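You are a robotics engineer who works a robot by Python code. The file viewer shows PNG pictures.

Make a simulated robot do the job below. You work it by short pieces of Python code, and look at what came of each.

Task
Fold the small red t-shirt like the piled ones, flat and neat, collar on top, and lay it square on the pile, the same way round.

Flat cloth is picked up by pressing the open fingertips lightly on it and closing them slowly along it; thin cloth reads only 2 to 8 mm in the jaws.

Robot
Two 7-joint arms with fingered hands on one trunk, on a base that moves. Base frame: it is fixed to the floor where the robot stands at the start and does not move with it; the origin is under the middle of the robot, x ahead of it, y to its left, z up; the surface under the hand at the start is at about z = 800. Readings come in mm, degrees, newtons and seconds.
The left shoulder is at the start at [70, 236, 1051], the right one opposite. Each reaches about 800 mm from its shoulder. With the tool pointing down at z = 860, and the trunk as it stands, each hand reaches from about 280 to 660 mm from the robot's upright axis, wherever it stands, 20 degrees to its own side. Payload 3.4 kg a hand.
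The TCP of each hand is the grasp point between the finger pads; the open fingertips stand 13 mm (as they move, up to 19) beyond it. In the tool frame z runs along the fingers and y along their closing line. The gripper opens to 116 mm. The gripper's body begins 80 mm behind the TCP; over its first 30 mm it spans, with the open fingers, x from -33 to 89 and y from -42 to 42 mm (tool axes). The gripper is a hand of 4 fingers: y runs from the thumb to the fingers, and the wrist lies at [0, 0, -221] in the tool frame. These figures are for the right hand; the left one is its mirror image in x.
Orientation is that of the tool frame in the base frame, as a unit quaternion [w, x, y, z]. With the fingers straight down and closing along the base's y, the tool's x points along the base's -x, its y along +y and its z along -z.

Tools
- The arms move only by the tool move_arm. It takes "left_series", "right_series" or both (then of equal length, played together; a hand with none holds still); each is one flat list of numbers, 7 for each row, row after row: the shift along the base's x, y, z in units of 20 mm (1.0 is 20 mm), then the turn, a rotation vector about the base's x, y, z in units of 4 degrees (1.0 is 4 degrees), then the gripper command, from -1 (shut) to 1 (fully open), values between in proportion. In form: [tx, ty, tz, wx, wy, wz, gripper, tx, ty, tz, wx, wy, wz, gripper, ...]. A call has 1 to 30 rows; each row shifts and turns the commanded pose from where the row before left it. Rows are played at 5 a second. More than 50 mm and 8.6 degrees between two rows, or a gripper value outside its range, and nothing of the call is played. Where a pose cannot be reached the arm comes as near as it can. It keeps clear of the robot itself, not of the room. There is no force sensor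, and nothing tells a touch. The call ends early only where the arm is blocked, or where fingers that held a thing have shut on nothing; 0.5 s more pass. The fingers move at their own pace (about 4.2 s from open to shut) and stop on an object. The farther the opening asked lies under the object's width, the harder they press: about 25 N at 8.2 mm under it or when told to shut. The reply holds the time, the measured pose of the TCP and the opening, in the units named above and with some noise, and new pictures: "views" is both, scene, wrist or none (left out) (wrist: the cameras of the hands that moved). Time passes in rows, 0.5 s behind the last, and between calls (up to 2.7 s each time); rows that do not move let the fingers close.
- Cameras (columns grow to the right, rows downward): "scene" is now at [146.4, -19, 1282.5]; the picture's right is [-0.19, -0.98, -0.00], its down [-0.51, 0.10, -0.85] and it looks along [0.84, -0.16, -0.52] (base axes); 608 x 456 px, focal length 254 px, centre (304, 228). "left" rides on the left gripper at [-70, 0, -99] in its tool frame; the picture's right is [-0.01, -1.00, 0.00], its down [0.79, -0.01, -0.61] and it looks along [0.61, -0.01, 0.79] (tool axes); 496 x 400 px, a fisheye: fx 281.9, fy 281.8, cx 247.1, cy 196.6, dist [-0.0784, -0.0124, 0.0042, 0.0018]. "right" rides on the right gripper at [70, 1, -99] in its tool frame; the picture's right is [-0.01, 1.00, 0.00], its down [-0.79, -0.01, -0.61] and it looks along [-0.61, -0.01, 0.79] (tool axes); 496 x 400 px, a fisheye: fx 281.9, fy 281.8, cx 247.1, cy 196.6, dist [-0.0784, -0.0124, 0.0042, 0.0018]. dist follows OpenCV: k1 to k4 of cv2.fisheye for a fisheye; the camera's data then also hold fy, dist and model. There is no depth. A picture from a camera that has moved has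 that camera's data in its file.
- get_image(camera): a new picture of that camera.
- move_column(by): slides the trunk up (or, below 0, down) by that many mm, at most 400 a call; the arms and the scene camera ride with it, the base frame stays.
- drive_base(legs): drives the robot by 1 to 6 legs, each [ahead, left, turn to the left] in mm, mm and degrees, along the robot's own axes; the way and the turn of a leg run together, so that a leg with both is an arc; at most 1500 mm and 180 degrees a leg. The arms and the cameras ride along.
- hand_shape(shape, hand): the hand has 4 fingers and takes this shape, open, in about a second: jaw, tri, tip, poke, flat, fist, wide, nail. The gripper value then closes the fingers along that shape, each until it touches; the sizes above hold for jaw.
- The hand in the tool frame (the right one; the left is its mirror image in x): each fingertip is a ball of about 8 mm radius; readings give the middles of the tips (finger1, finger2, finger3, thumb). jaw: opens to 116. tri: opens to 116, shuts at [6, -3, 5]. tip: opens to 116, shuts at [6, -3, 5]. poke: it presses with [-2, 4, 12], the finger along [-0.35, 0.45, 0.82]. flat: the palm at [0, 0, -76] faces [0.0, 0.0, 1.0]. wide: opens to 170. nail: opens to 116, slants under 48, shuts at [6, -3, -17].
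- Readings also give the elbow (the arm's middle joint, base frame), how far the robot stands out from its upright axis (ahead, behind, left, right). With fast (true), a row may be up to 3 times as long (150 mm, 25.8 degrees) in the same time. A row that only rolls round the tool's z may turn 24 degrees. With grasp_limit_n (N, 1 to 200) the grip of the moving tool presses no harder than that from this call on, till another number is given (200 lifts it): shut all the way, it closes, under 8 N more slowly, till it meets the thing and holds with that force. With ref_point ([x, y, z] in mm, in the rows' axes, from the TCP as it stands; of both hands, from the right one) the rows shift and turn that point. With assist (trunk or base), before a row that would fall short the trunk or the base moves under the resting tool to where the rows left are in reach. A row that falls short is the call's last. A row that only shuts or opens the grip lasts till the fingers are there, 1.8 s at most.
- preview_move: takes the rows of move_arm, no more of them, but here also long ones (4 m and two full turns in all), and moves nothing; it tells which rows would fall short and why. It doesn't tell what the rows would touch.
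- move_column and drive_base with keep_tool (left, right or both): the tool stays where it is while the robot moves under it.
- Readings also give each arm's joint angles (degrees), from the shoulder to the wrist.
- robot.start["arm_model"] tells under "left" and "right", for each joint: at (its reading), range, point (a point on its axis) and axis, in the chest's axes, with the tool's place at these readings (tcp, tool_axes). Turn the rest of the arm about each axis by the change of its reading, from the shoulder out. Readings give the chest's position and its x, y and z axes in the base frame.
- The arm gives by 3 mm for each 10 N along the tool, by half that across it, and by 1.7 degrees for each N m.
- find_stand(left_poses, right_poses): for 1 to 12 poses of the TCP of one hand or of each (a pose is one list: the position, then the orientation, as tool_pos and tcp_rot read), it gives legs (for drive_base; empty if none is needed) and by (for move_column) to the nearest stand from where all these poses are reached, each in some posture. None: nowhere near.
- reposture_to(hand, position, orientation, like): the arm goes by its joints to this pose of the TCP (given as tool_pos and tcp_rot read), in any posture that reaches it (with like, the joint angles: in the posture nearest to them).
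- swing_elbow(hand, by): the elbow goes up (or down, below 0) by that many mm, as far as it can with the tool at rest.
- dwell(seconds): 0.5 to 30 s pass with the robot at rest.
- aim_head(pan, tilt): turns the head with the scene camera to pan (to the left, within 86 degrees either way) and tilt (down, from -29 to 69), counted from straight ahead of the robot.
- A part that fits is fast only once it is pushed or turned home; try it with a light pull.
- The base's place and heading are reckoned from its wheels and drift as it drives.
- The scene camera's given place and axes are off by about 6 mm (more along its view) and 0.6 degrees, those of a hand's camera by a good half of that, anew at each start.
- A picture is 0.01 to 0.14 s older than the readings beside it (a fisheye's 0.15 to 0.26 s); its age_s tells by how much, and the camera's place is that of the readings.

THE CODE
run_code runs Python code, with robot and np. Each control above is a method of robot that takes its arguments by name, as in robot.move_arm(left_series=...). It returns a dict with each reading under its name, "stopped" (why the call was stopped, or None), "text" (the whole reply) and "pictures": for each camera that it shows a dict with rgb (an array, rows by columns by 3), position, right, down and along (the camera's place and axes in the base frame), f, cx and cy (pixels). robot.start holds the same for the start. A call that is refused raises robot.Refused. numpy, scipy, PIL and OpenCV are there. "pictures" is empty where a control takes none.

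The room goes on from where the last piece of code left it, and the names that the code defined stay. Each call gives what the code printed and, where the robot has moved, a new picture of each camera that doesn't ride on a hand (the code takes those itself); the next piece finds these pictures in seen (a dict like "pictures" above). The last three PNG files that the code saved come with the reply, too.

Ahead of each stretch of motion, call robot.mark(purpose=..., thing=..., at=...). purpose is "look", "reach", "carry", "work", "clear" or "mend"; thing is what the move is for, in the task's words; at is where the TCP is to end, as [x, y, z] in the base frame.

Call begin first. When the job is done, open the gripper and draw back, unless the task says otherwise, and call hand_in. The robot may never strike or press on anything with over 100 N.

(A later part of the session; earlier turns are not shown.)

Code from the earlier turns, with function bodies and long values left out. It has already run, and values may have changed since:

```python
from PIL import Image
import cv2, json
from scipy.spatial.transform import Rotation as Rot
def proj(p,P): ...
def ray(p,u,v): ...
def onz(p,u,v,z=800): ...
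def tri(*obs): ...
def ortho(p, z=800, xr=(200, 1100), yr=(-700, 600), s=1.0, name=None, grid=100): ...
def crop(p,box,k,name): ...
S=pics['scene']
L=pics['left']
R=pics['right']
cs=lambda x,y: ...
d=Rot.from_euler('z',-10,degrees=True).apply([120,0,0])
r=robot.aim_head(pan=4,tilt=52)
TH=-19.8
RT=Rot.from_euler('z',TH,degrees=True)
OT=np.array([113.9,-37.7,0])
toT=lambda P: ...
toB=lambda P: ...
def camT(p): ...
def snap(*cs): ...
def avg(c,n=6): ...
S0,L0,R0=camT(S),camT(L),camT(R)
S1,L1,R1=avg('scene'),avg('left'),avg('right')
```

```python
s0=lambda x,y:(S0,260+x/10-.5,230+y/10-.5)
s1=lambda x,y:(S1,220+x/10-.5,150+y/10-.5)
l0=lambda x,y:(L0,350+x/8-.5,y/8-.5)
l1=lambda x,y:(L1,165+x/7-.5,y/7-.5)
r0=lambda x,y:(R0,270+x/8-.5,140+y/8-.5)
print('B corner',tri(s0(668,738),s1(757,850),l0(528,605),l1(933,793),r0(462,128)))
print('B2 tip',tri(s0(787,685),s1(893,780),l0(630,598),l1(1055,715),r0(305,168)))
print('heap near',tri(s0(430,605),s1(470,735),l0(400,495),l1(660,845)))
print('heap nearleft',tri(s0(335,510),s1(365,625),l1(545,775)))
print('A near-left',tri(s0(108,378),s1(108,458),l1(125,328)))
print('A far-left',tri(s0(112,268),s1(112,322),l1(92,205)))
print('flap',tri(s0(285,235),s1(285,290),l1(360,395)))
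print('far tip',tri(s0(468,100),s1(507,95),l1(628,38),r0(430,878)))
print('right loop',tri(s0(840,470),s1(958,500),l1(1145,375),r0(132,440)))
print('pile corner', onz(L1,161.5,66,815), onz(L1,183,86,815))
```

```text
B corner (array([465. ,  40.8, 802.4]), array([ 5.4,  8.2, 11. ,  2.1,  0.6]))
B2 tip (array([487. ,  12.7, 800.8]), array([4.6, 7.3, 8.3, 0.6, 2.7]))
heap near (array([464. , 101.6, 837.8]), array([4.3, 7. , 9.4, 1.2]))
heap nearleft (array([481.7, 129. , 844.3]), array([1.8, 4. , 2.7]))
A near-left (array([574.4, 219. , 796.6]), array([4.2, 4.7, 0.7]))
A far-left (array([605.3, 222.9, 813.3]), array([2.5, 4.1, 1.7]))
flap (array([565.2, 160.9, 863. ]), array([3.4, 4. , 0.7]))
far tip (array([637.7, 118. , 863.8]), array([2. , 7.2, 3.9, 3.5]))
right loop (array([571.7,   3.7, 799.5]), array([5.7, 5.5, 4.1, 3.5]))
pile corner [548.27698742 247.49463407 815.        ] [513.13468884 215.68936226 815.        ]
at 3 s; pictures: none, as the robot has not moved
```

```python
R0q=Rot.from_quat([0,1,0,0])  # x,y,z,w -> [w=0,x=0,y=1,z=0]
def q2R(q): return Rot.from_quat([q[1],q[2],q[3],q[0]])
def R2q(R):
    x,y,z,w=R.as_quat(); return [float(w),float(x),float(y),float(z)]
def Rd(psi,tilt=0,tdir=0):
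    # tool down with yaw psi (table frame); fingers leaned by tilt towards the table direction tdir
    ax=np.array([np.sin(np.radians(tdir)),-np.cos(np.radians(tdir)),0])
    return Rot.from_rotvec(ax*np.radians(tilt))*Rot.from_euler('z',psi,degrees=True)*R0q
G=lambda gap:float(np.clip(gap/58-1,-1,1))
last=r
def meas(h,r=None):
    r=r or last
    return toT(r[h+'_tool_pos']),RT.inv()*q2R(r[h+'_tcp_rot'])
cmd={h:[*meas(h),116.] for h in ['left','right']}
def sync(h):
    cmd[h][0],cmd[h][1]=meas(h)
def rows_from(h,seq):
    p,R,g=cmd[h]; out=[]
    for P,Q,gg in seq:
        d=RT.apply(np.asarray(P,float)-p)/20
        w=RT.apply((Q*R.inv()).as_rotvec(degrees=True))/4
        out+=[*map(float,d),*map(float,w),G(gg)]; p,R=np.asarray(P,float),Q
    return out
def ease(n,a=0.25):
    t=np.arange(1,n+1)/n
    if a==0: return t
    v=1/(1-a)
    return np.where(t<a,v*t*t/(2*a),np.where(t>1-a,1-v*(1-t)**2/(2*a),v*(t-a/2)))
def seg(A,B,n,a=0.25,via=None):
    # A,B: (pos,rot,gap); via: Bezier control points
    pts=[np.asarray(A[0],float)]+[np.asarray(v,float) for v in (via or [])]+[np.asarray(B[0],float)]
    def bez(t):
        q=list(pts)
        while len(q)>1: q=[q[i]*(1-t)+q[i+1]*t for i in range(len(q)-1)]
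        return q[0]
    tt=np.linspace(0,1,200); PP=np.array([bez(t) for t in tt]); s=np.r_[0,np.cumsum(np.linalg.norm(np.diff(PP,axis=0),axis=1))]
    rv=(B[1]*A[1].inv()).as_rotvec(); out=[]
    for e in ease(n,a):
        P=np.array([np.interp(e*s[-1],s,PP[:,k]) for k in range(3)]) if s[-1]>1e-6 else pts[-1]
        out.append((P,Rot.from_rotvec(rv*e)*A[1],B[2]))
    return out
def status(r=None):
    r=r or last
    print('t',r['clock'],'stopped',r['stopped'],'base',r['robot x, y, heading'],'chest',toT(r['chest position']).round())
    for h in ['left','right']:
        p,R=meas(h,r)
        print(h,p.round(1),'cmd',np.round(cmd[h][0],1),'rot err',round(np.degrees((R*cmd[h][1].inv()).magnitude()),1),'gap',r[h+'_finger_gap'],'j',r[h+'_joint angles'],'elb',toT(r[h+'_elbow']).round())
def play(left=None,right=None,preview=False,quiet=False,**kw):
    global last
    a={}
    if left: a['left_series']=rows_from('left',left)
    if right: a['right_series']=rows_from('right',right)
    if preview:
        t=robot.preview_move(**a)['text']; print(t); return
    last=robot.move_arm(**a,**kw)
    for h,s in [('left',left),('right',right)]:
        if s: cmd[h]=[np.asarray(s[-1][0],float),s[-1][1],s[-1][2]]
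    if not quiet: status()
    extra=[l for l in last['text'].split('\n') if l.split(':')[0] not in last]
    if extra: print(extra)
    return last
def mark(purpose,thing,at): robot.mark(purpose=purpose,thing=thing,at=[float(x) for x in toB(at)])
for h in cmd: print(h,cmd[h][0],cmd[h][1].as_matrix().round(2))
sl=seg(cmd['left'],([590,200,950],Rd(90),55),16)
sr=seg(cmd['right'],([465,40,950],Rd(90),55),16)
play(sl,sr,preview=True)
```

```text
left [ 547.116145    120.23732318 1117.6       ] [[-1.   -0.01 -0.  ]
 [-0.01  1.    0.  ]
 [ 0.    0.   -1.  ]]
right [ 390.51942104 -305.05062169 1149.        ] [[-1.   -0.01 -0.  ]
 [-0.01  1.    0.  ]
 [ 0.    0.   -1.  ]]
right hand would fall short: row 9, 10, 11, 12, 13, 14, 15, 16 (row 9: joint 2 at its end (1 is at the shoulder); short by 9.0 mm and 2.0 degrees; another posture of the arm reaches the last pose; with assist the robot looks for a place from which the rows are in reach)
left fingertips at the last pose, as now bent (base frame): [[680.0, -8.0, 945.0], [667.0, -44.0, 945.0], [791.0, -88.0, 945.0], [804.0, -52.0, 945.0]]
right fingertips at the last pose, as now bent (base frame): [[495.0, -151.0, 945.0], [508.0, -116.0, 945.0], [632.0, -160.0, 945.0], [619.0, -196.0, 945.0]]
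at 3 s; pictures: scene
```

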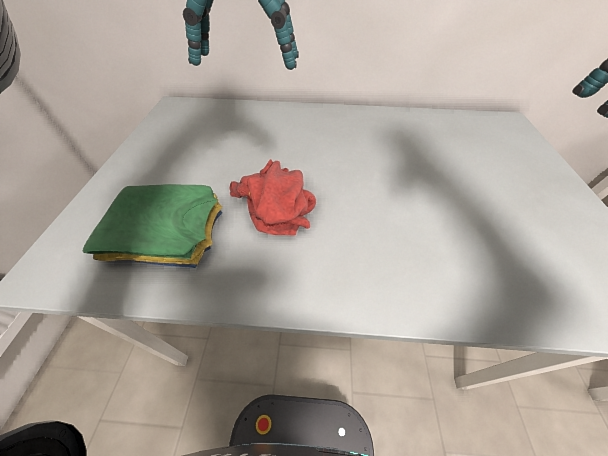

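```python
from scipy.optimize import least_squares
AM=robot.start['arm_model']
def fk(h,q,all=False):
    m=AM[h]; Rm=np.eye(3); t=np.zeros(3); pts=[]
    for i in range(7):
        a=np.array(m['axis'][i]);a=a/np.linalg.norm(a); p=np.array(m['point'][i])
        pts.append(Rm@p+t)
        Ri=Rot.from_rotvec(a*np.radians(q[i]-m['at'][i])).as_matrix()
        t=t+Rm@(p-Ri@p); Rm=Rm@Ri
    P=Rm@np.array(m['tcp'])+t; Q=Rot.from_matrix(Rm@np.array(m['tool_axes']).T)
    return (P,Q,pts) if all else (P,Q)
def chestT(r=None):
    r=r or last
    return toT(r['chest position']),RT.inv()*Rot.from_matrix(np.array(r['chest axes']).T)
def ik(h,P,Q,q0,chest=None,wq=0.02):
    c,Rc=chest or chestT(); Pc=Rc.inv().apply(np.asarray(P,float)-c); Qc=Rc.inv()*Q
    rg=np.array(AM[h]['range']); q0=np.clip(q0,rg[:,0]+1.1,rg[:,1]-1.1)
    def f(q):
        p,R=fk(h,q); return np.r_[p-Pc,3*(R*Qc.inv()).as_rotvec(degrees=True),wq*(q-q0)]
    s=least_squares(f,q0,bounds=(rg[:,0]+1,rg[:,1]-1),max_nfev=60)
    e=np.linalg.norm(s.fun[:6]); el=Rc.apply(fk(h,s.x,True)[2][3])+c
    return s.x,e,el
rng=np.random.default_rng(0)
for h,P in [('right',[465,40,950]),('right',[465,40,815]),('left',[590,200,815]),('right',[450,-230,1250])]:
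    print(h,P); rg=np.array(AM[h]['range']); res=[]
    for i in range(25):
        q,e,el=ik(h,P,Rd(90),rng.uniform(rg[:,0],rg[:,1]),wq=0.005)
        if e<1: res.append((np.min(np.minimum(q-rg[:,0],rg[:,1]-q)).round(),q.round(),el.round()))
    for x in sorted(res,key=lambda x:-x[0])[:8]: print('  ',*x)
```

```text
right [465, 40, 950]
   26.0 [ 115.    4. -101.   73.  -63.   89.   67.] [ 321. -229. 1163.]
   15.0 [ 137.   -7. -132.   73.  -28.   73.   51.] [ 268. -183. 1235.]
   6.0 [ 142.  -12. -141.   73.  -16.   71.   44.] [ 248. -160. 1246.]
   1.0 [  88.    1.  -64.   73.   80. -114. -110.] [ 344. -213. 1053.]
   1.0 [  88.    1.  -64.   73.   80. -114. -110.] [ 344. -213. 1053.]
   1.0 [  88.    1.  -64.   73.   80. -114. -110.] [ 344. -213. 1053.]
right [465, 40, 815]
   27.0 [ 104.    4. -110.   79.  -72.   74.   70.] [ 339. -228. 1109.]
   27.0 [ 105.    4. -112.   79.  110.  -73. -110.] [ 338. -226. 1113.]
   24.0 [ 86.   7. -88.  79. -94.  91.  72.] [ 345. -240. 1033.]
   23.0 [ 85.   7. -87.  79. -95.  92.  72.] [ 345. -240. 1031.]
   16.0 [ 120.   -5. -131.   79.  -47.   61.   61.] [ 314. -190. 1168.]
   1.0 [  60.   -2.  -55.   79. -130.  114.   63.] [ 315. -203.  930.]
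left [590, 200, 815]
   35.0 [  99.   27. -109.   62.  -76.   80.   32.] [ 321.  336. 1081.]
   26.0 [ 88.  29. -90.  62. -91.  89.  33.] [ 320.  342. 1044.]
   25.0 [  93.   28.  -98.   62.   95.  -85. -147.] [ 321.  341. 1059.]
   19.0 [  79.   27.  -72.   62.   75.  -96. -148.] [ 319.  337. 1011.]
   18.0 [  78.   27.  -71.   62. -105.   97.   32.] [ 319.  337. 1009.]
   12.0 [ 111.   20. -135.   62.  -53.   70.   27.] [ 320.  311. 1126.]
   3.0 [  61.   15.  -33.   62.   38. -112. -158.] [314. 290. 943.]
   1.0 [ 60. -22.  29.  62. 141. 112. -14.] [305. 146. 944.]
right [450, -230, 1250]
at 3 s; pictures: none, as the robot has not moved
```

```python
qa=np.array(last['right_joint angles']); qb=np.array([115,4,-101,73,-63,89,67.])
c,Rc=chestT()
for t in np.linspace(0,1,6):
    P,Q,pts=fk('right',qa*(1-t)+qb*t,True); print((Rc.apply(P)+c).round(),(Rc.apply(pts[3])+c).round())
mark('reach','red t-shirt, left sleeve',[590,200,950])
play(left=seg(cmd['left'],([590,200,950],Rd(90),55),16))
mark('reach','red t-shirt, other sleeve',[465,30,950])
try:
    last=robot.reposture_to(hand='right',position=[float(x) for x in toB([465,30,950])],orientation=R2q(RT*Rd(90)),like=[float(x) for x in qb])
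    cmd['right']=[np.array([465,30,950.]),Rd(90),116.]
    status()
except robot.Refused as e: print(e)
L2,R2,S2=avg('left',3),avg('right',3),avg('scene',3)
crop(L2,(0,0,496,400),2,'c1.png');crop(R2,(0,0,496,400),2,'c2.png')
```

```text
[ 388. -304. 1150.] [ 119. -403. 1265.]
[ 378. -438. 1102.] [  66. -490. 1162.]
[ 430. -410.  999.] [ 114. -509. 1045.]
[ 494. -239.  962.] [ 228. -458. 1004.]
[485. -49. 966.] [ 320. -354. 1062.]
[463.  43. 949.] [ 322. -227. 1162.]
t 7.7 stopped None base [113.9, -37.7, -19.5] chest [   2.   -3. 1051.]
left [587.9 201.  950.6] cmd [590. 200. 950.] rot err 0.3 gap 53.7 j [120.1, 21.6, -124.7, 57.5, -54.7, 87.8, 25.9] elb [ 302.  315. 1168.]
right [ 390.4 -304.5 1149.1] cmd [ 390.5 -305.1 1149. ] rot err 0.0 gap 115.9 j [-6.2, 139.7, 32.2, 87.8, -38.8, 106.3, 113.4] elb [ 120. -403. 1265.]
t 12.6 stopped None base [113.9, -37.7, -19.5] chest [ 2.00e+00 -1.00e+00  1.05e+03]
left [588.2 201.6 950.2] cmd [590. 200. 950.] rot err 0.3 gap 53.7 j [120.5, 21.4, -125.5, 57.6, -54.0, 87.6, 25.8] elb [ 301.  314. 1170.]
right [465.2  30.1 949.8] cmd [465.  30. 950.] rot err 0.2 gap 115.9 j [115.3, 7.0, -100.4, 76.6, -64.1, 89.3, 67.3] elb [ 321. -242. 1163.]
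at 13 s; pictures: scene, c1.png, c2.png
```

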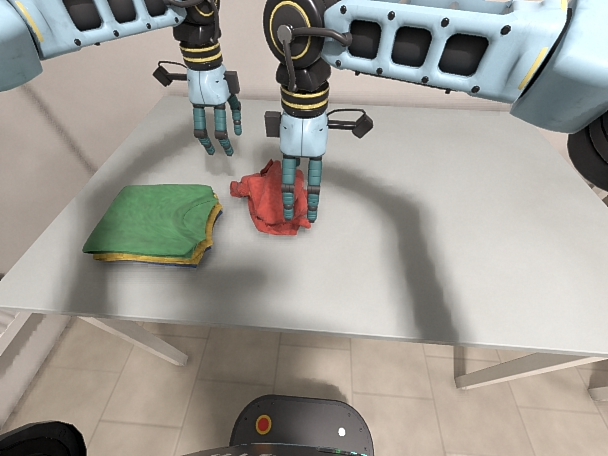

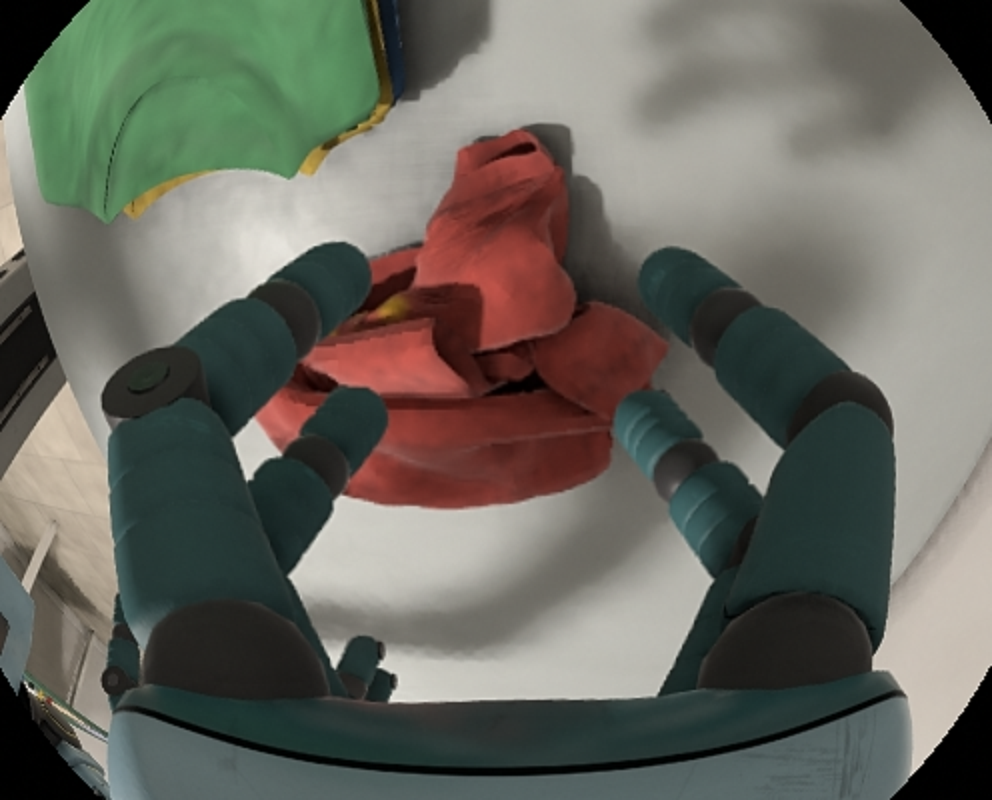

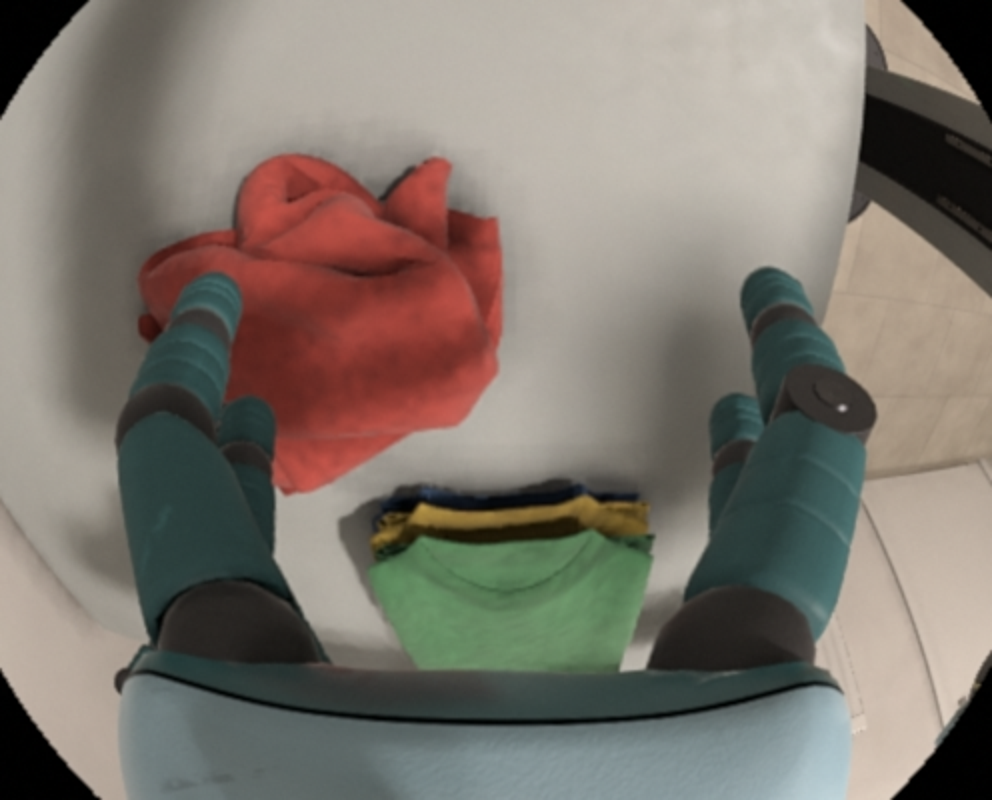

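```python
crop(L2,(130,50,350,260),5,'c1.png')
ortho(L2,z=812,name='o1.png',xr=(480,700),yr=(60,280),s=4,grid=20)
ortho(R2,z=804,name='o2.png',xr=(420,640),yr=(-40,180),s=4,grid=20)
print(last['left_fingertips'],last['right_fingertips'])
```

```text
[[-19.3, 34.6, 4.7], [19.0, 34.5, 4.9], [18.6, -34.7, 4.9], [-19.1, -35.0, 4.5]] [[19.3, 66.0, 5.4], [-19.0, 66.0, 5.0], [-18.6, -66.7, 4.8], [18.9, -65.8, 5.8]]
at 13 s; pictures: c1.png, o1.png, o2.png
```

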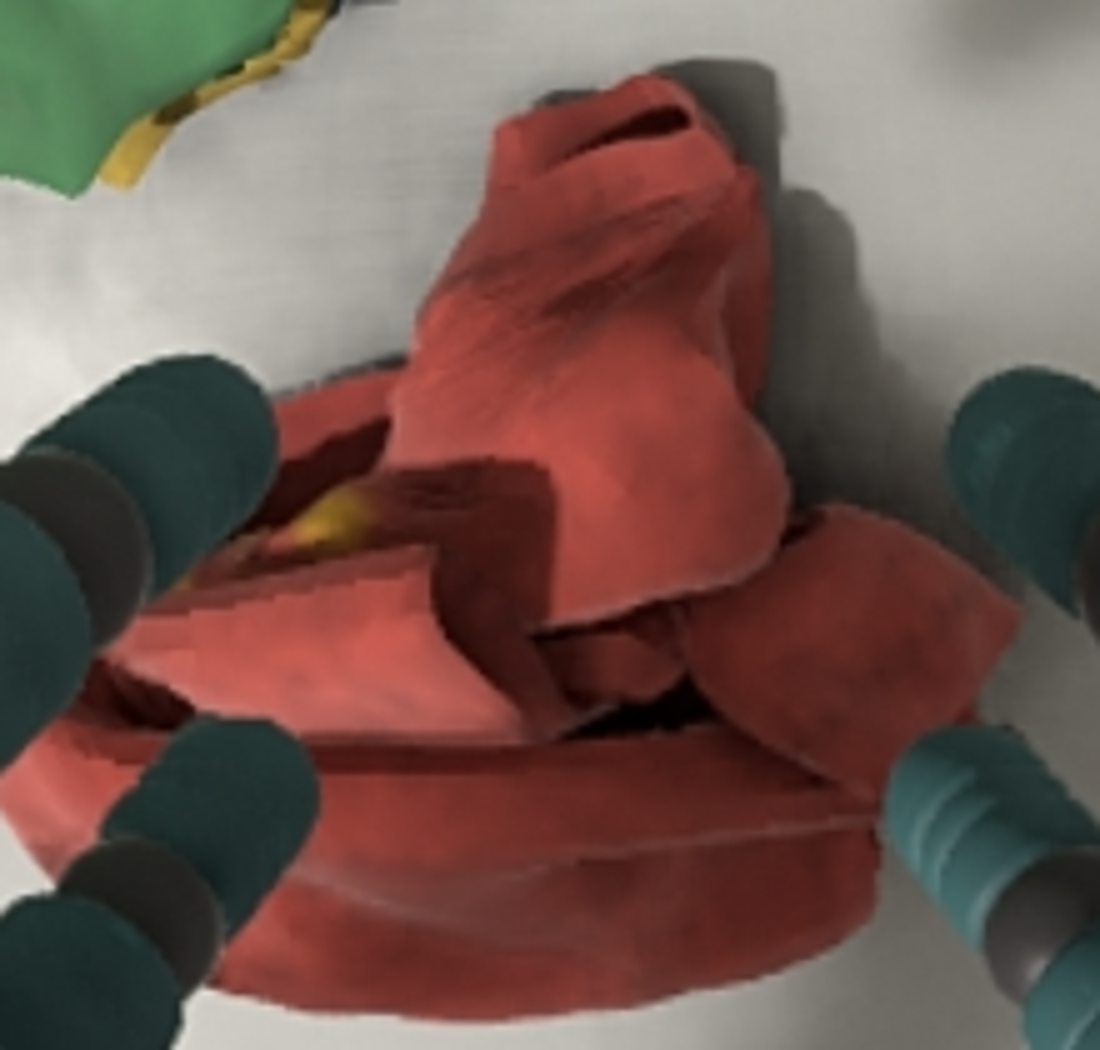

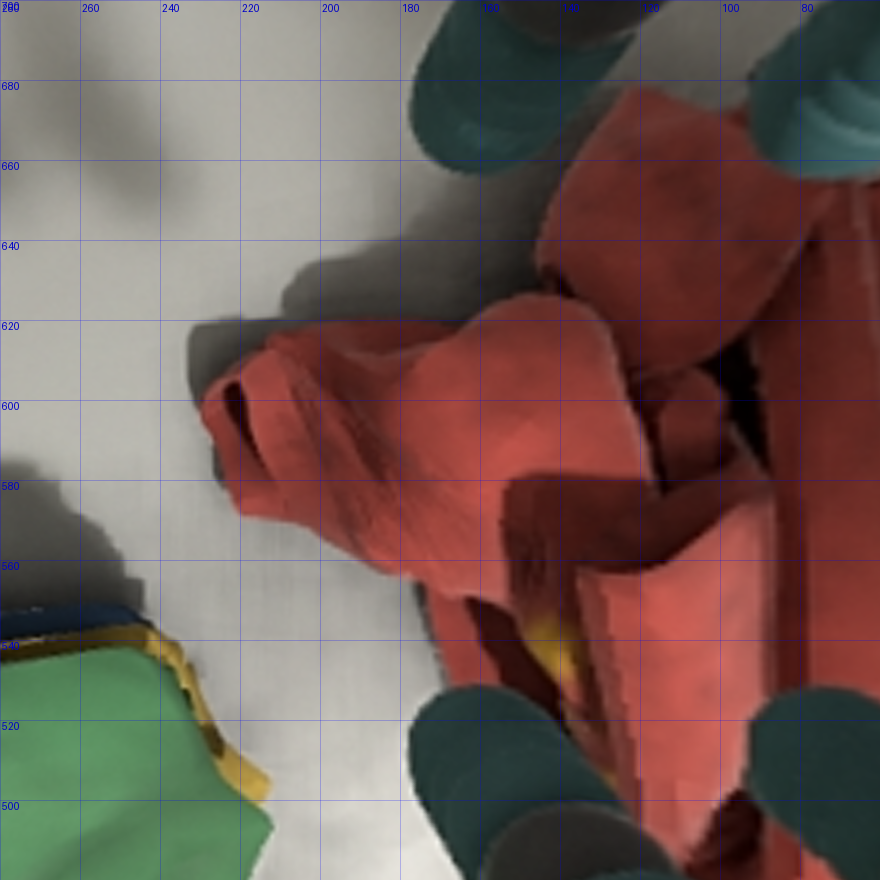

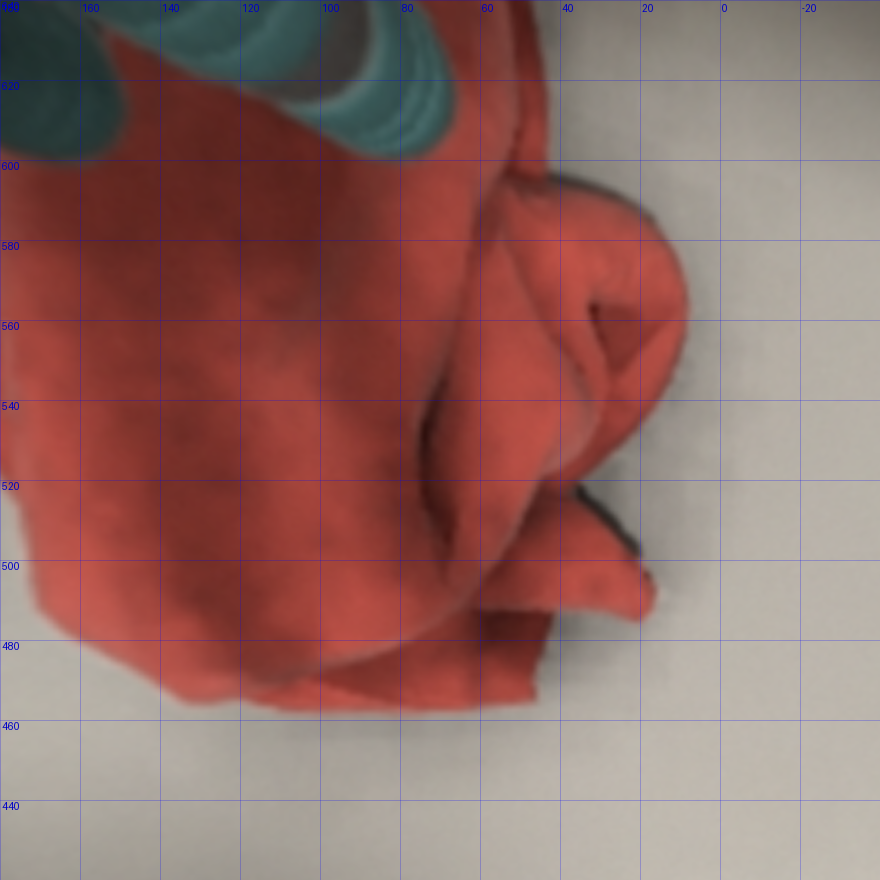

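```python
sync('left')
mark('reach','red t-shirt, left sleeve',[590,206,812])
s=seg(cmd['left'],([591,205,850],Rd(103),54),6,a=0.2)
s+=seg(s[-1],([591,205,812],Rd(103),54),5,a=0.3)
play(left=s)
print(last['left_fingertips'])
L3=snap('left'); crop(L3,(0,0,496,400),2,'c1.png')
```

```text
t 15.1 stopped None base [113.9, -37.7, -19.5] chest [ 1.000e+00 -2.000e+00  1.051e+03]
left [590.2 204.8 816.1] cmd [591. 205. 812.] rot err 0.2 gap 53.6 j [107.5, 24.1, -125.9, 63.1, -61.9, 73.3, 42.5] elb [ 318.  327. 1113.]
right [464.2  29.8 950.4] cmd [465.  30. 950.] rot err 0.2 gap 115.9 j [115.3, 7.0, -100.4, 76.5, -64.1, 89.2, 67.3] elb [ 321. -242. 1163.]
[[-19.3, 34.6, 4.7], [18.8, 33.3, 3.7], [18.6, -34.7, 4.9], [-19.1, -35.0, 4.5]]
at 15 s; pictures: scene, c1.png
```

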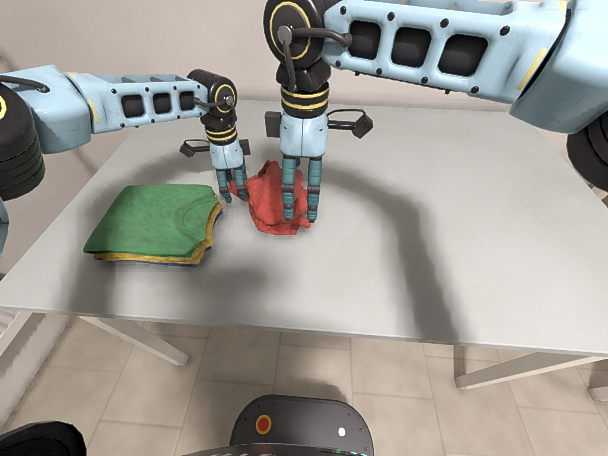

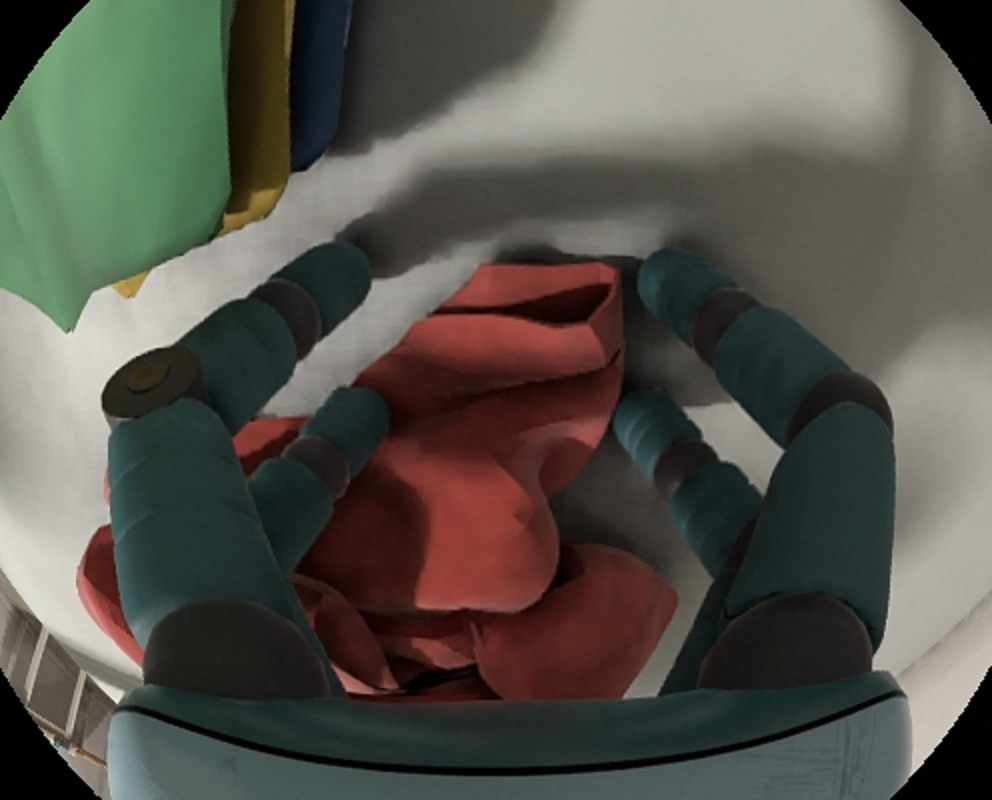

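```python
P=np.array([591,205,814.])
s=[(P,Rd(103),g) for g in [45,35,25,15,5,0,0,0,0,0]]
play(left=s)
print(last['left_fingertips'])
L3=snap('left'); crop(L3,(0,0,496,400),2,'c1.png')
```

```text
t 18.5 stopped None base [113.9, -37.7, -19.5] chest [   2.   -2. 1050.]
left [590.6 205.3 814.8] cmd [591. 205. 814.] rot err 0.3 gap 13.9 j [107.7, 24.3, -126.1, 63.8, -62.2, 72.9, 42.9] elb [ 318.  328. 1113.]
right [465.   30.1 950. ] cmd [465.  30. 950.] rot err 0.2 gap 115.9 j [115.3, 7.0, -100.4, 76.5, -64.1, 89.3, 67.3] elb [ 321. -242. 1163.]
[[-18.8, 5.0, 1.2], [18.6, 11.3, 2.2], [18.8, -6.7, 1.6], [-19.2, -9.0, 2.0]]
at 19 s; pictures: scene, c1.png
```

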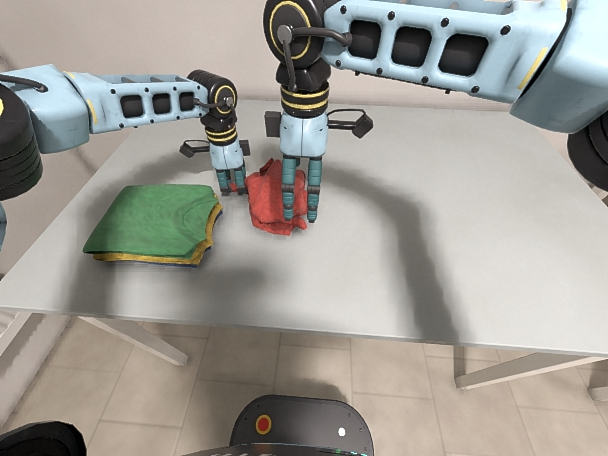

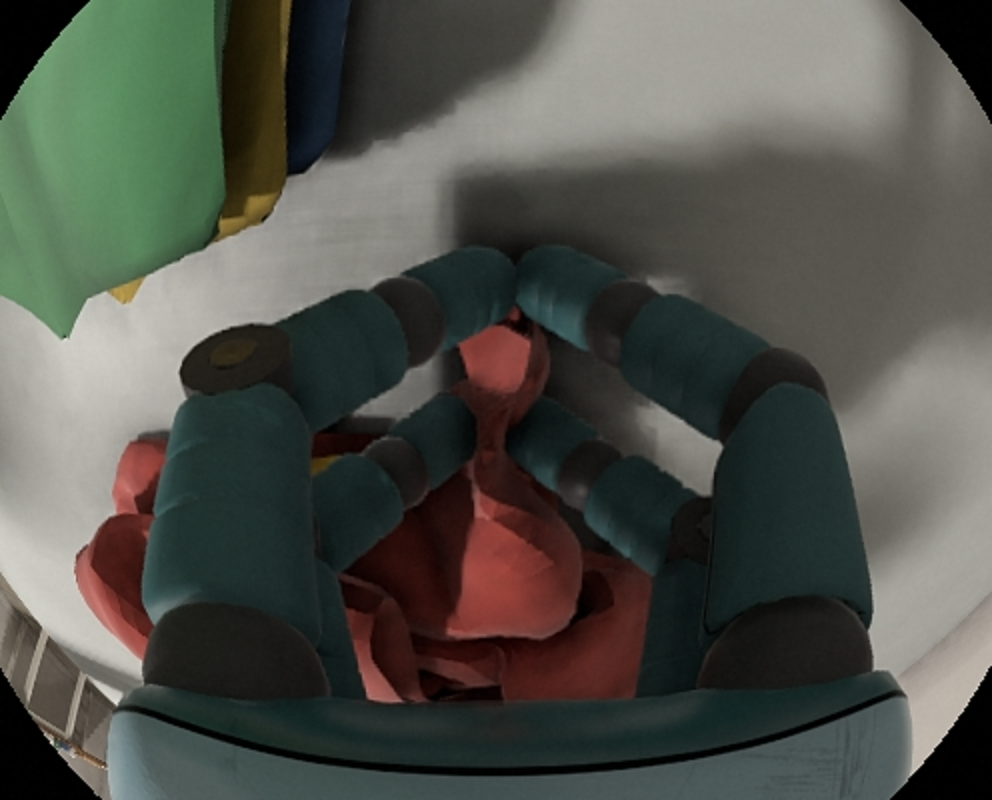

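```python
mark('work','red t-shirt, lift to open the heap',[590,130,1130])
sl=seg(cmd['left'],([590,130,1130],Rd(95,20,-20),0),16,via=[[591,205,960]])
sr=seg(cmd['right'],([480,-110,960],Rd(90),60),16)
play(sl,sr)
print(last['left_fingertips'])
L3,R3,S3=snap('left','right','scene'); crop(L3,(0,0,496,400),2,'c1.png');crop(R3,(0,0,496,400),2,'c2.png');crop(S3,(160,0,400,270),4,'c3.png')
```

```text
t 23.2 stopped None base [113.9, -37.7, -19.5] chest [   2.   -2. 1051.]
left [ 590.1  129.6 1130.1] cmd [ 590.  130. 1130.] rot err 0.2 gap 12.2 j [133.3, 18.3, -111.6, 55.0, -58.1, 89.1, 39.0] elb [ 269.  296. 1227.]
right [ 480.2 -110.1  959.2] cmd [ 480. -110.  960.] rot err 0.2 gap 59.2 j [117.1, 31.3, -101.9, 91.1, -67.1, 92.2, 58.1] elb [ 295. -354. 1159.]
[[-18.8, 5.0, 1.2], [18.6, 11.3, 2.2], [18.8, -6.7, 1.6], [-19.2, -9.0, 2.0]]
at 23 s; pictures: scene, c1.png, c2.png, c3.png
```

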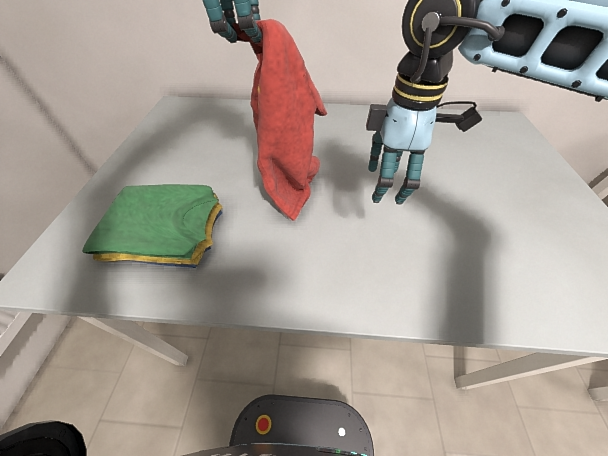

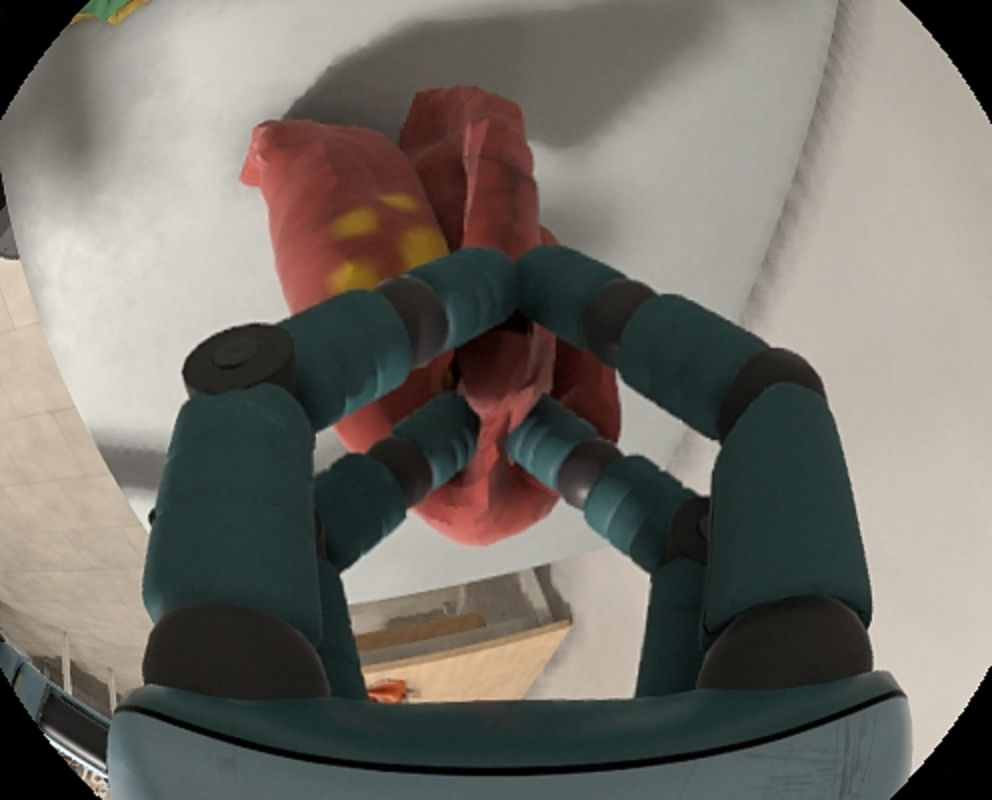

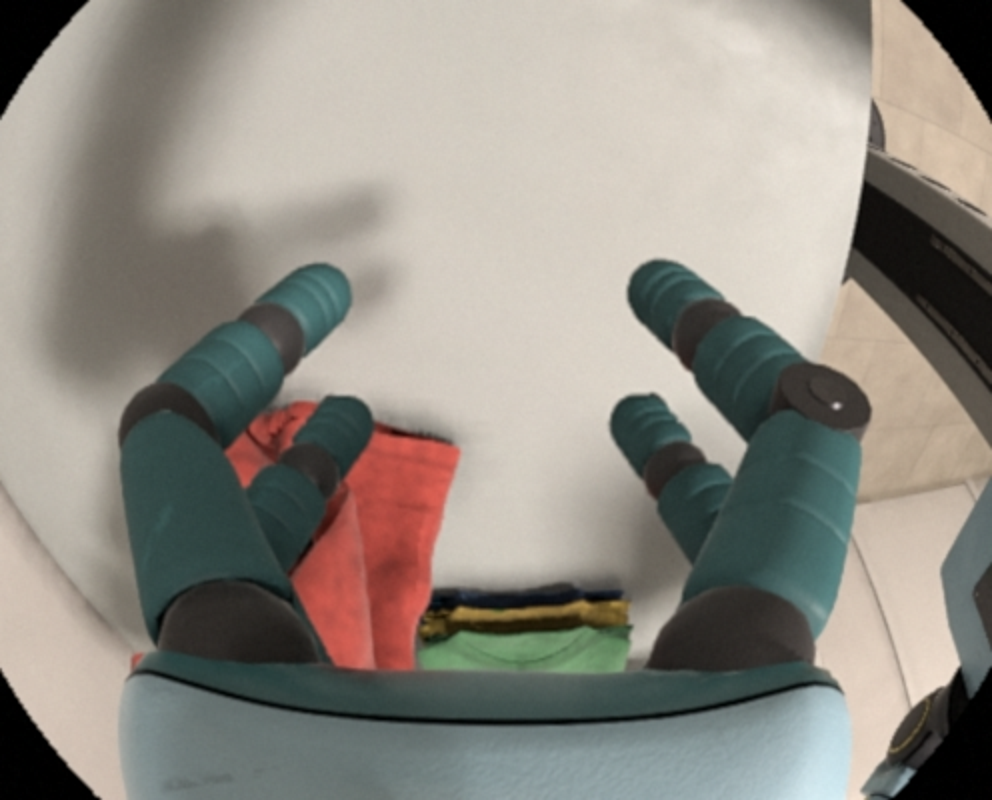

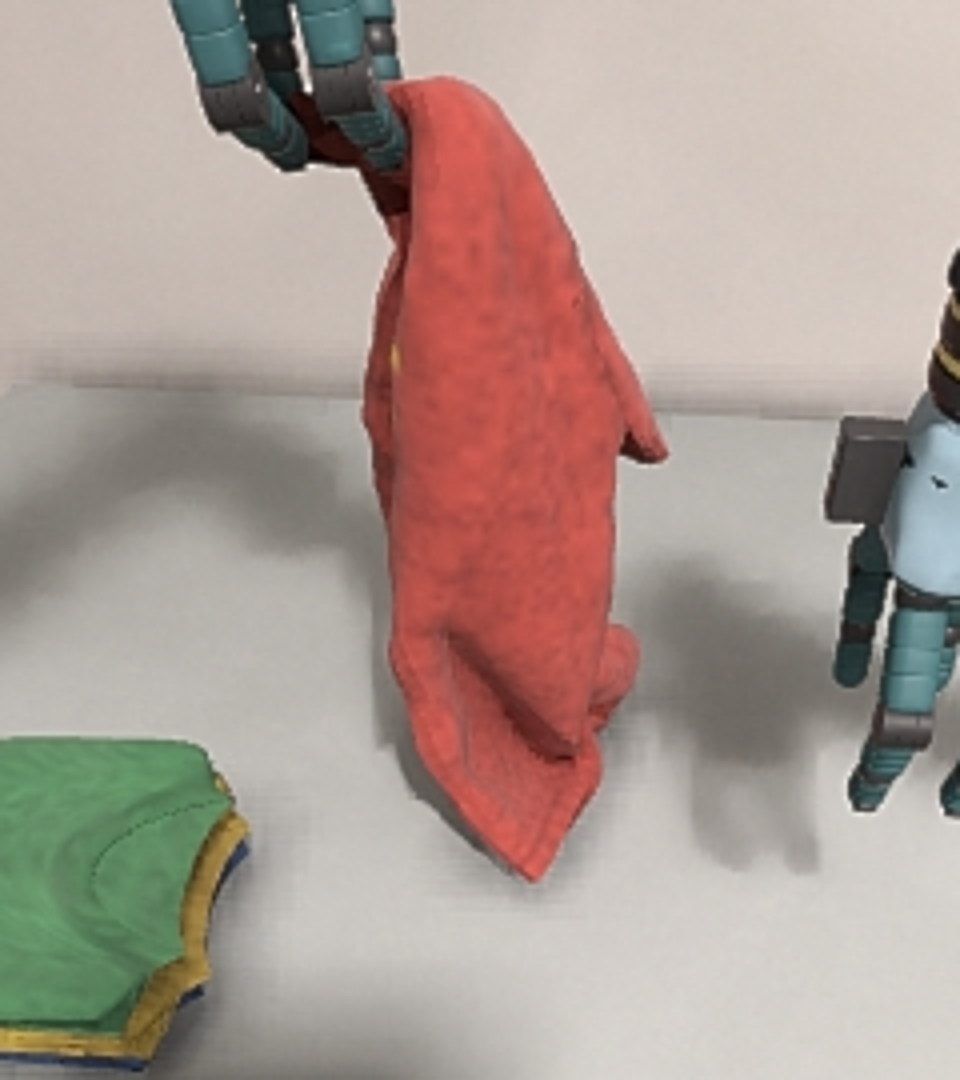

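```python
S3=avg('scene',8); L3=avg('left',4); R3=avg('right',4)
print(S3['position'],S3['along'])
def enh(p,box,k,name,gain=1.0):
    a=p['rgb'][box[1]:box[3],box[0]:box[2]]
    a=cv2.resize(a,None,fx=k,fy=k,interpolation=cv2.INTER_CUBIC)
    lab=cv2.cvtColor(a,cv2.COLOR_RGB2LAB); cl=cv2.createCLAHE(clipLimit=3.0*gain,tileGridSize=(4,4)); lab[...,0]=cl.apply(lab[...,0])
    Image.fromarray(cv2.cvtColor(lab,cv2.COLOR_LAB2RGB)).save(name)
enh(S3,(220,0,360,230),5,'c1.png'); enh(L3,(100,30,340,290),4,'c2.png'); enh(R3,(50,180,260,350),5,'c3.png')
print('print',tri((S3,259,89),(L3,177,138)),tri((S3,259,89),(L3,223,190)))
print('H1',tri((S3,293.5,220),(R3,229.5,224)),onz(S3,293.5,220),onz(R3,229.5,224))
print('tip',tri((S3,326,114),(L3,309,200)),tri((S3,326,114),(R3,67,329)))
for u in [540,580,620,660]:
    d=ray(S3,326,114); print((S3['position']+d*(u-S3['position'][0])/d[0]).round(), proj(L3,S3['position']+d*(u-S3['position'][0])/d[0]).round())
```

```text
[ 131.49081755    4.08226653 1250.8       ] [ 0.61292325  0.04668004 -0.7888    ]
print (array([ 567.5,  112.4, 1059.6]), array([0., 0.])) (array([ 582.9,  101. , 1072.9]), array([22.6, 22.6]))
H1 (array([502.,  57., 803.]), array([1.1, 1.1])) [503.30554081  56.71052095 800.        ] [502.99175618  60.97092247 800.        ]
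tip (array([722.9, -17.2, 976.1]), array([35.3, 35.3])) (array([621.2,  -2.6, 995.4]), array([2.3, 2.3]))
[ 5.400e+02 -1.000e+00  1.036e+03] [152. 228.]
[ 580.   -2. 1014.] [188. 208.]
[620.  -2. 993.] [220. 189.]
[660.  -3. 972.] [248. 174.]
at 23 s; pictures: c1.png, c2.png, c3.png
```

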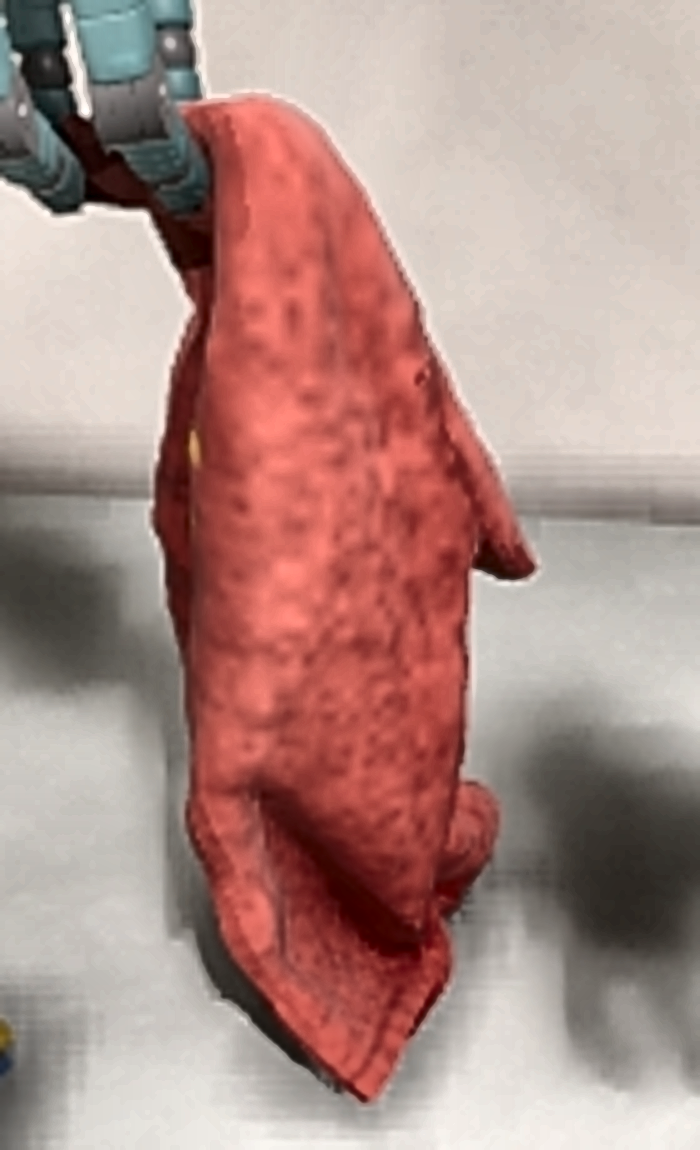

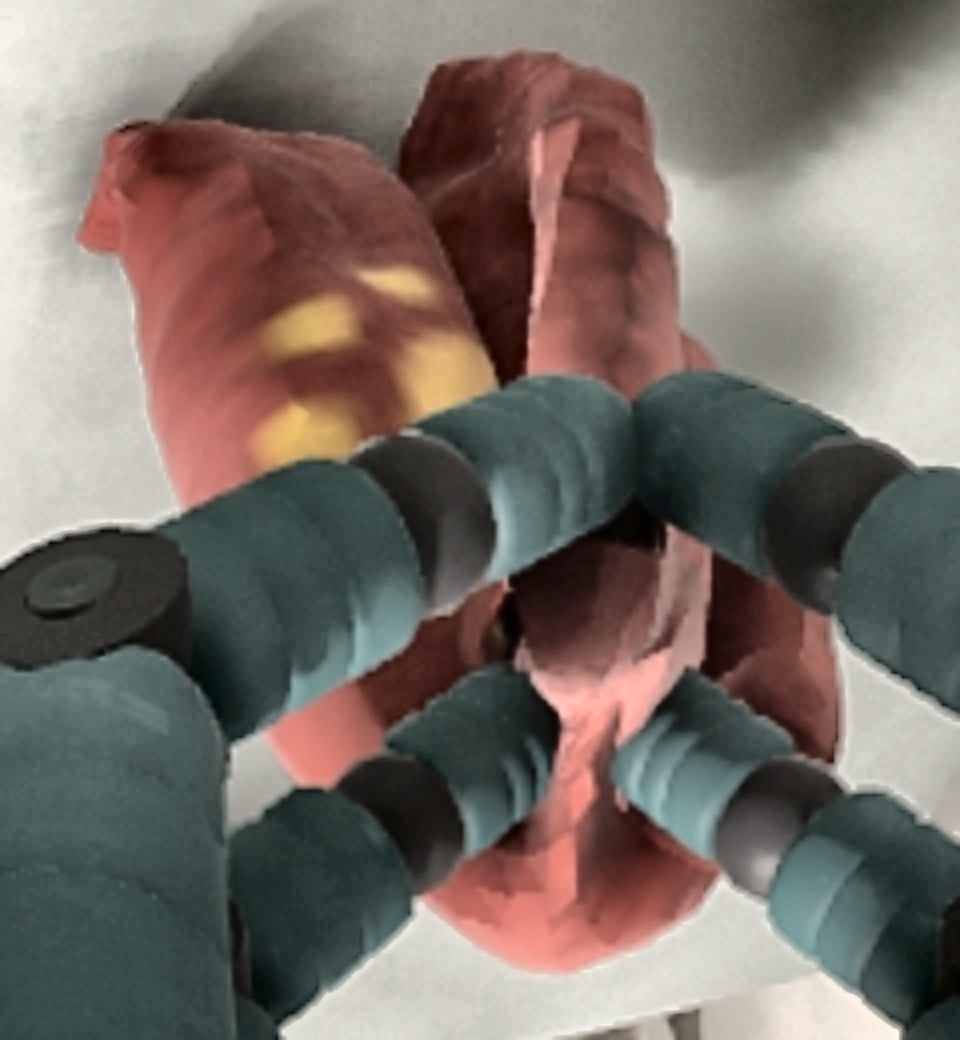

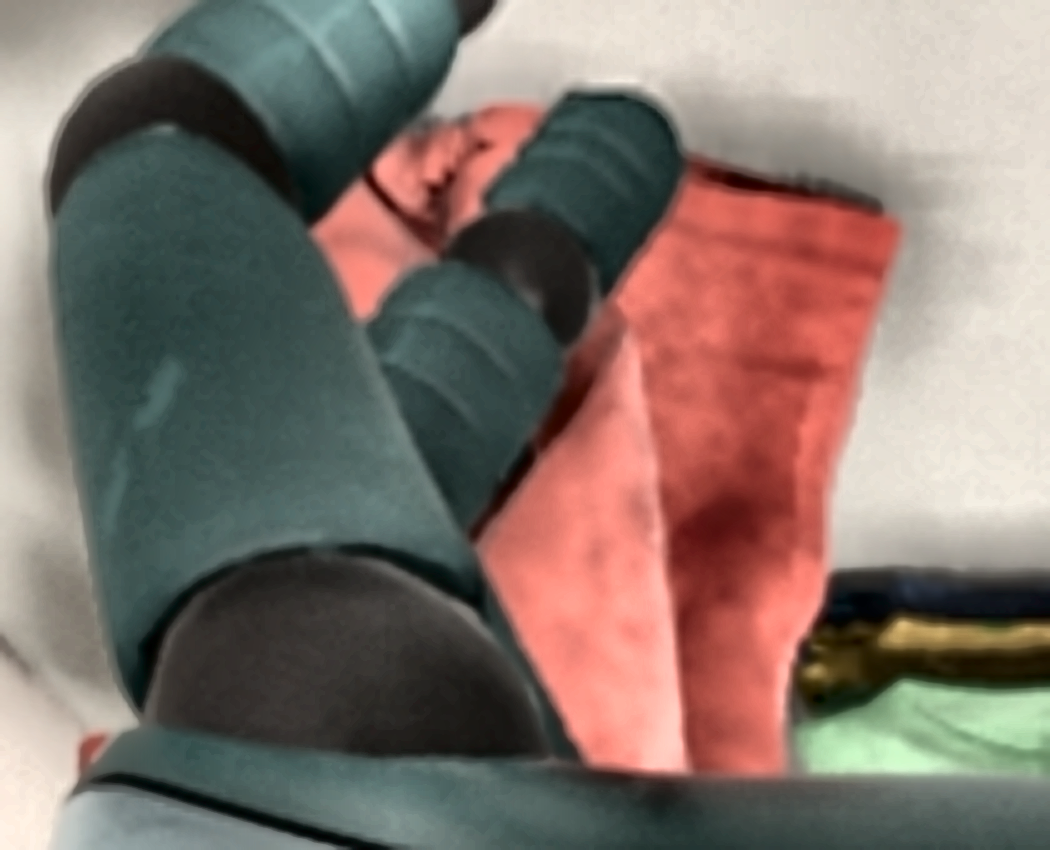

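```python
mark('reach','red t-shirt, hem corner',[518,62,813])
sl=seg(cmd['left'],([630,175,1105],Rd(95,25,-10),0),14)
sr=seg(cmd['right'],([495,50,880],Rd(15),40),14)
play(sl,sr)
L3,R3,S3=avg('left',2),avg('right',3),avg('scene',4); crop(L3,(0,0,496,400),2,'c1.png');crop(R3,(0,0,496,400),2,'c2.png')
ortho(R3,z=802,name='o2.png',xr=(440,660),yr=(-40,180),s=4,grid=20)
```

```text
t 27.3 stopped None base [113.9, -37.7, -19.5] chest [ 2.000e+00 -1.000e+00  1.051e+03]
left [ 629.9  173.9 1105.3] cmd [ 630.  175. 1105.] rot err 0.4 gap 12.2 j [131.0, 22.7, -114.3, 57.7, -64.4, 81.2, 35.9] elb [ 273.  317. 1214.]
right [495.   49.9 880.1] cmd [495.  50. 880.] rot err 0.2 gap 38.8 j [111.1, -0.8, -110.5, 67.2, -62.2, 80.5, 137.1] elb [ 328. -205. 1140.]
at 27 s; pictures: scene, c1.png, c2.png, o2.png
```

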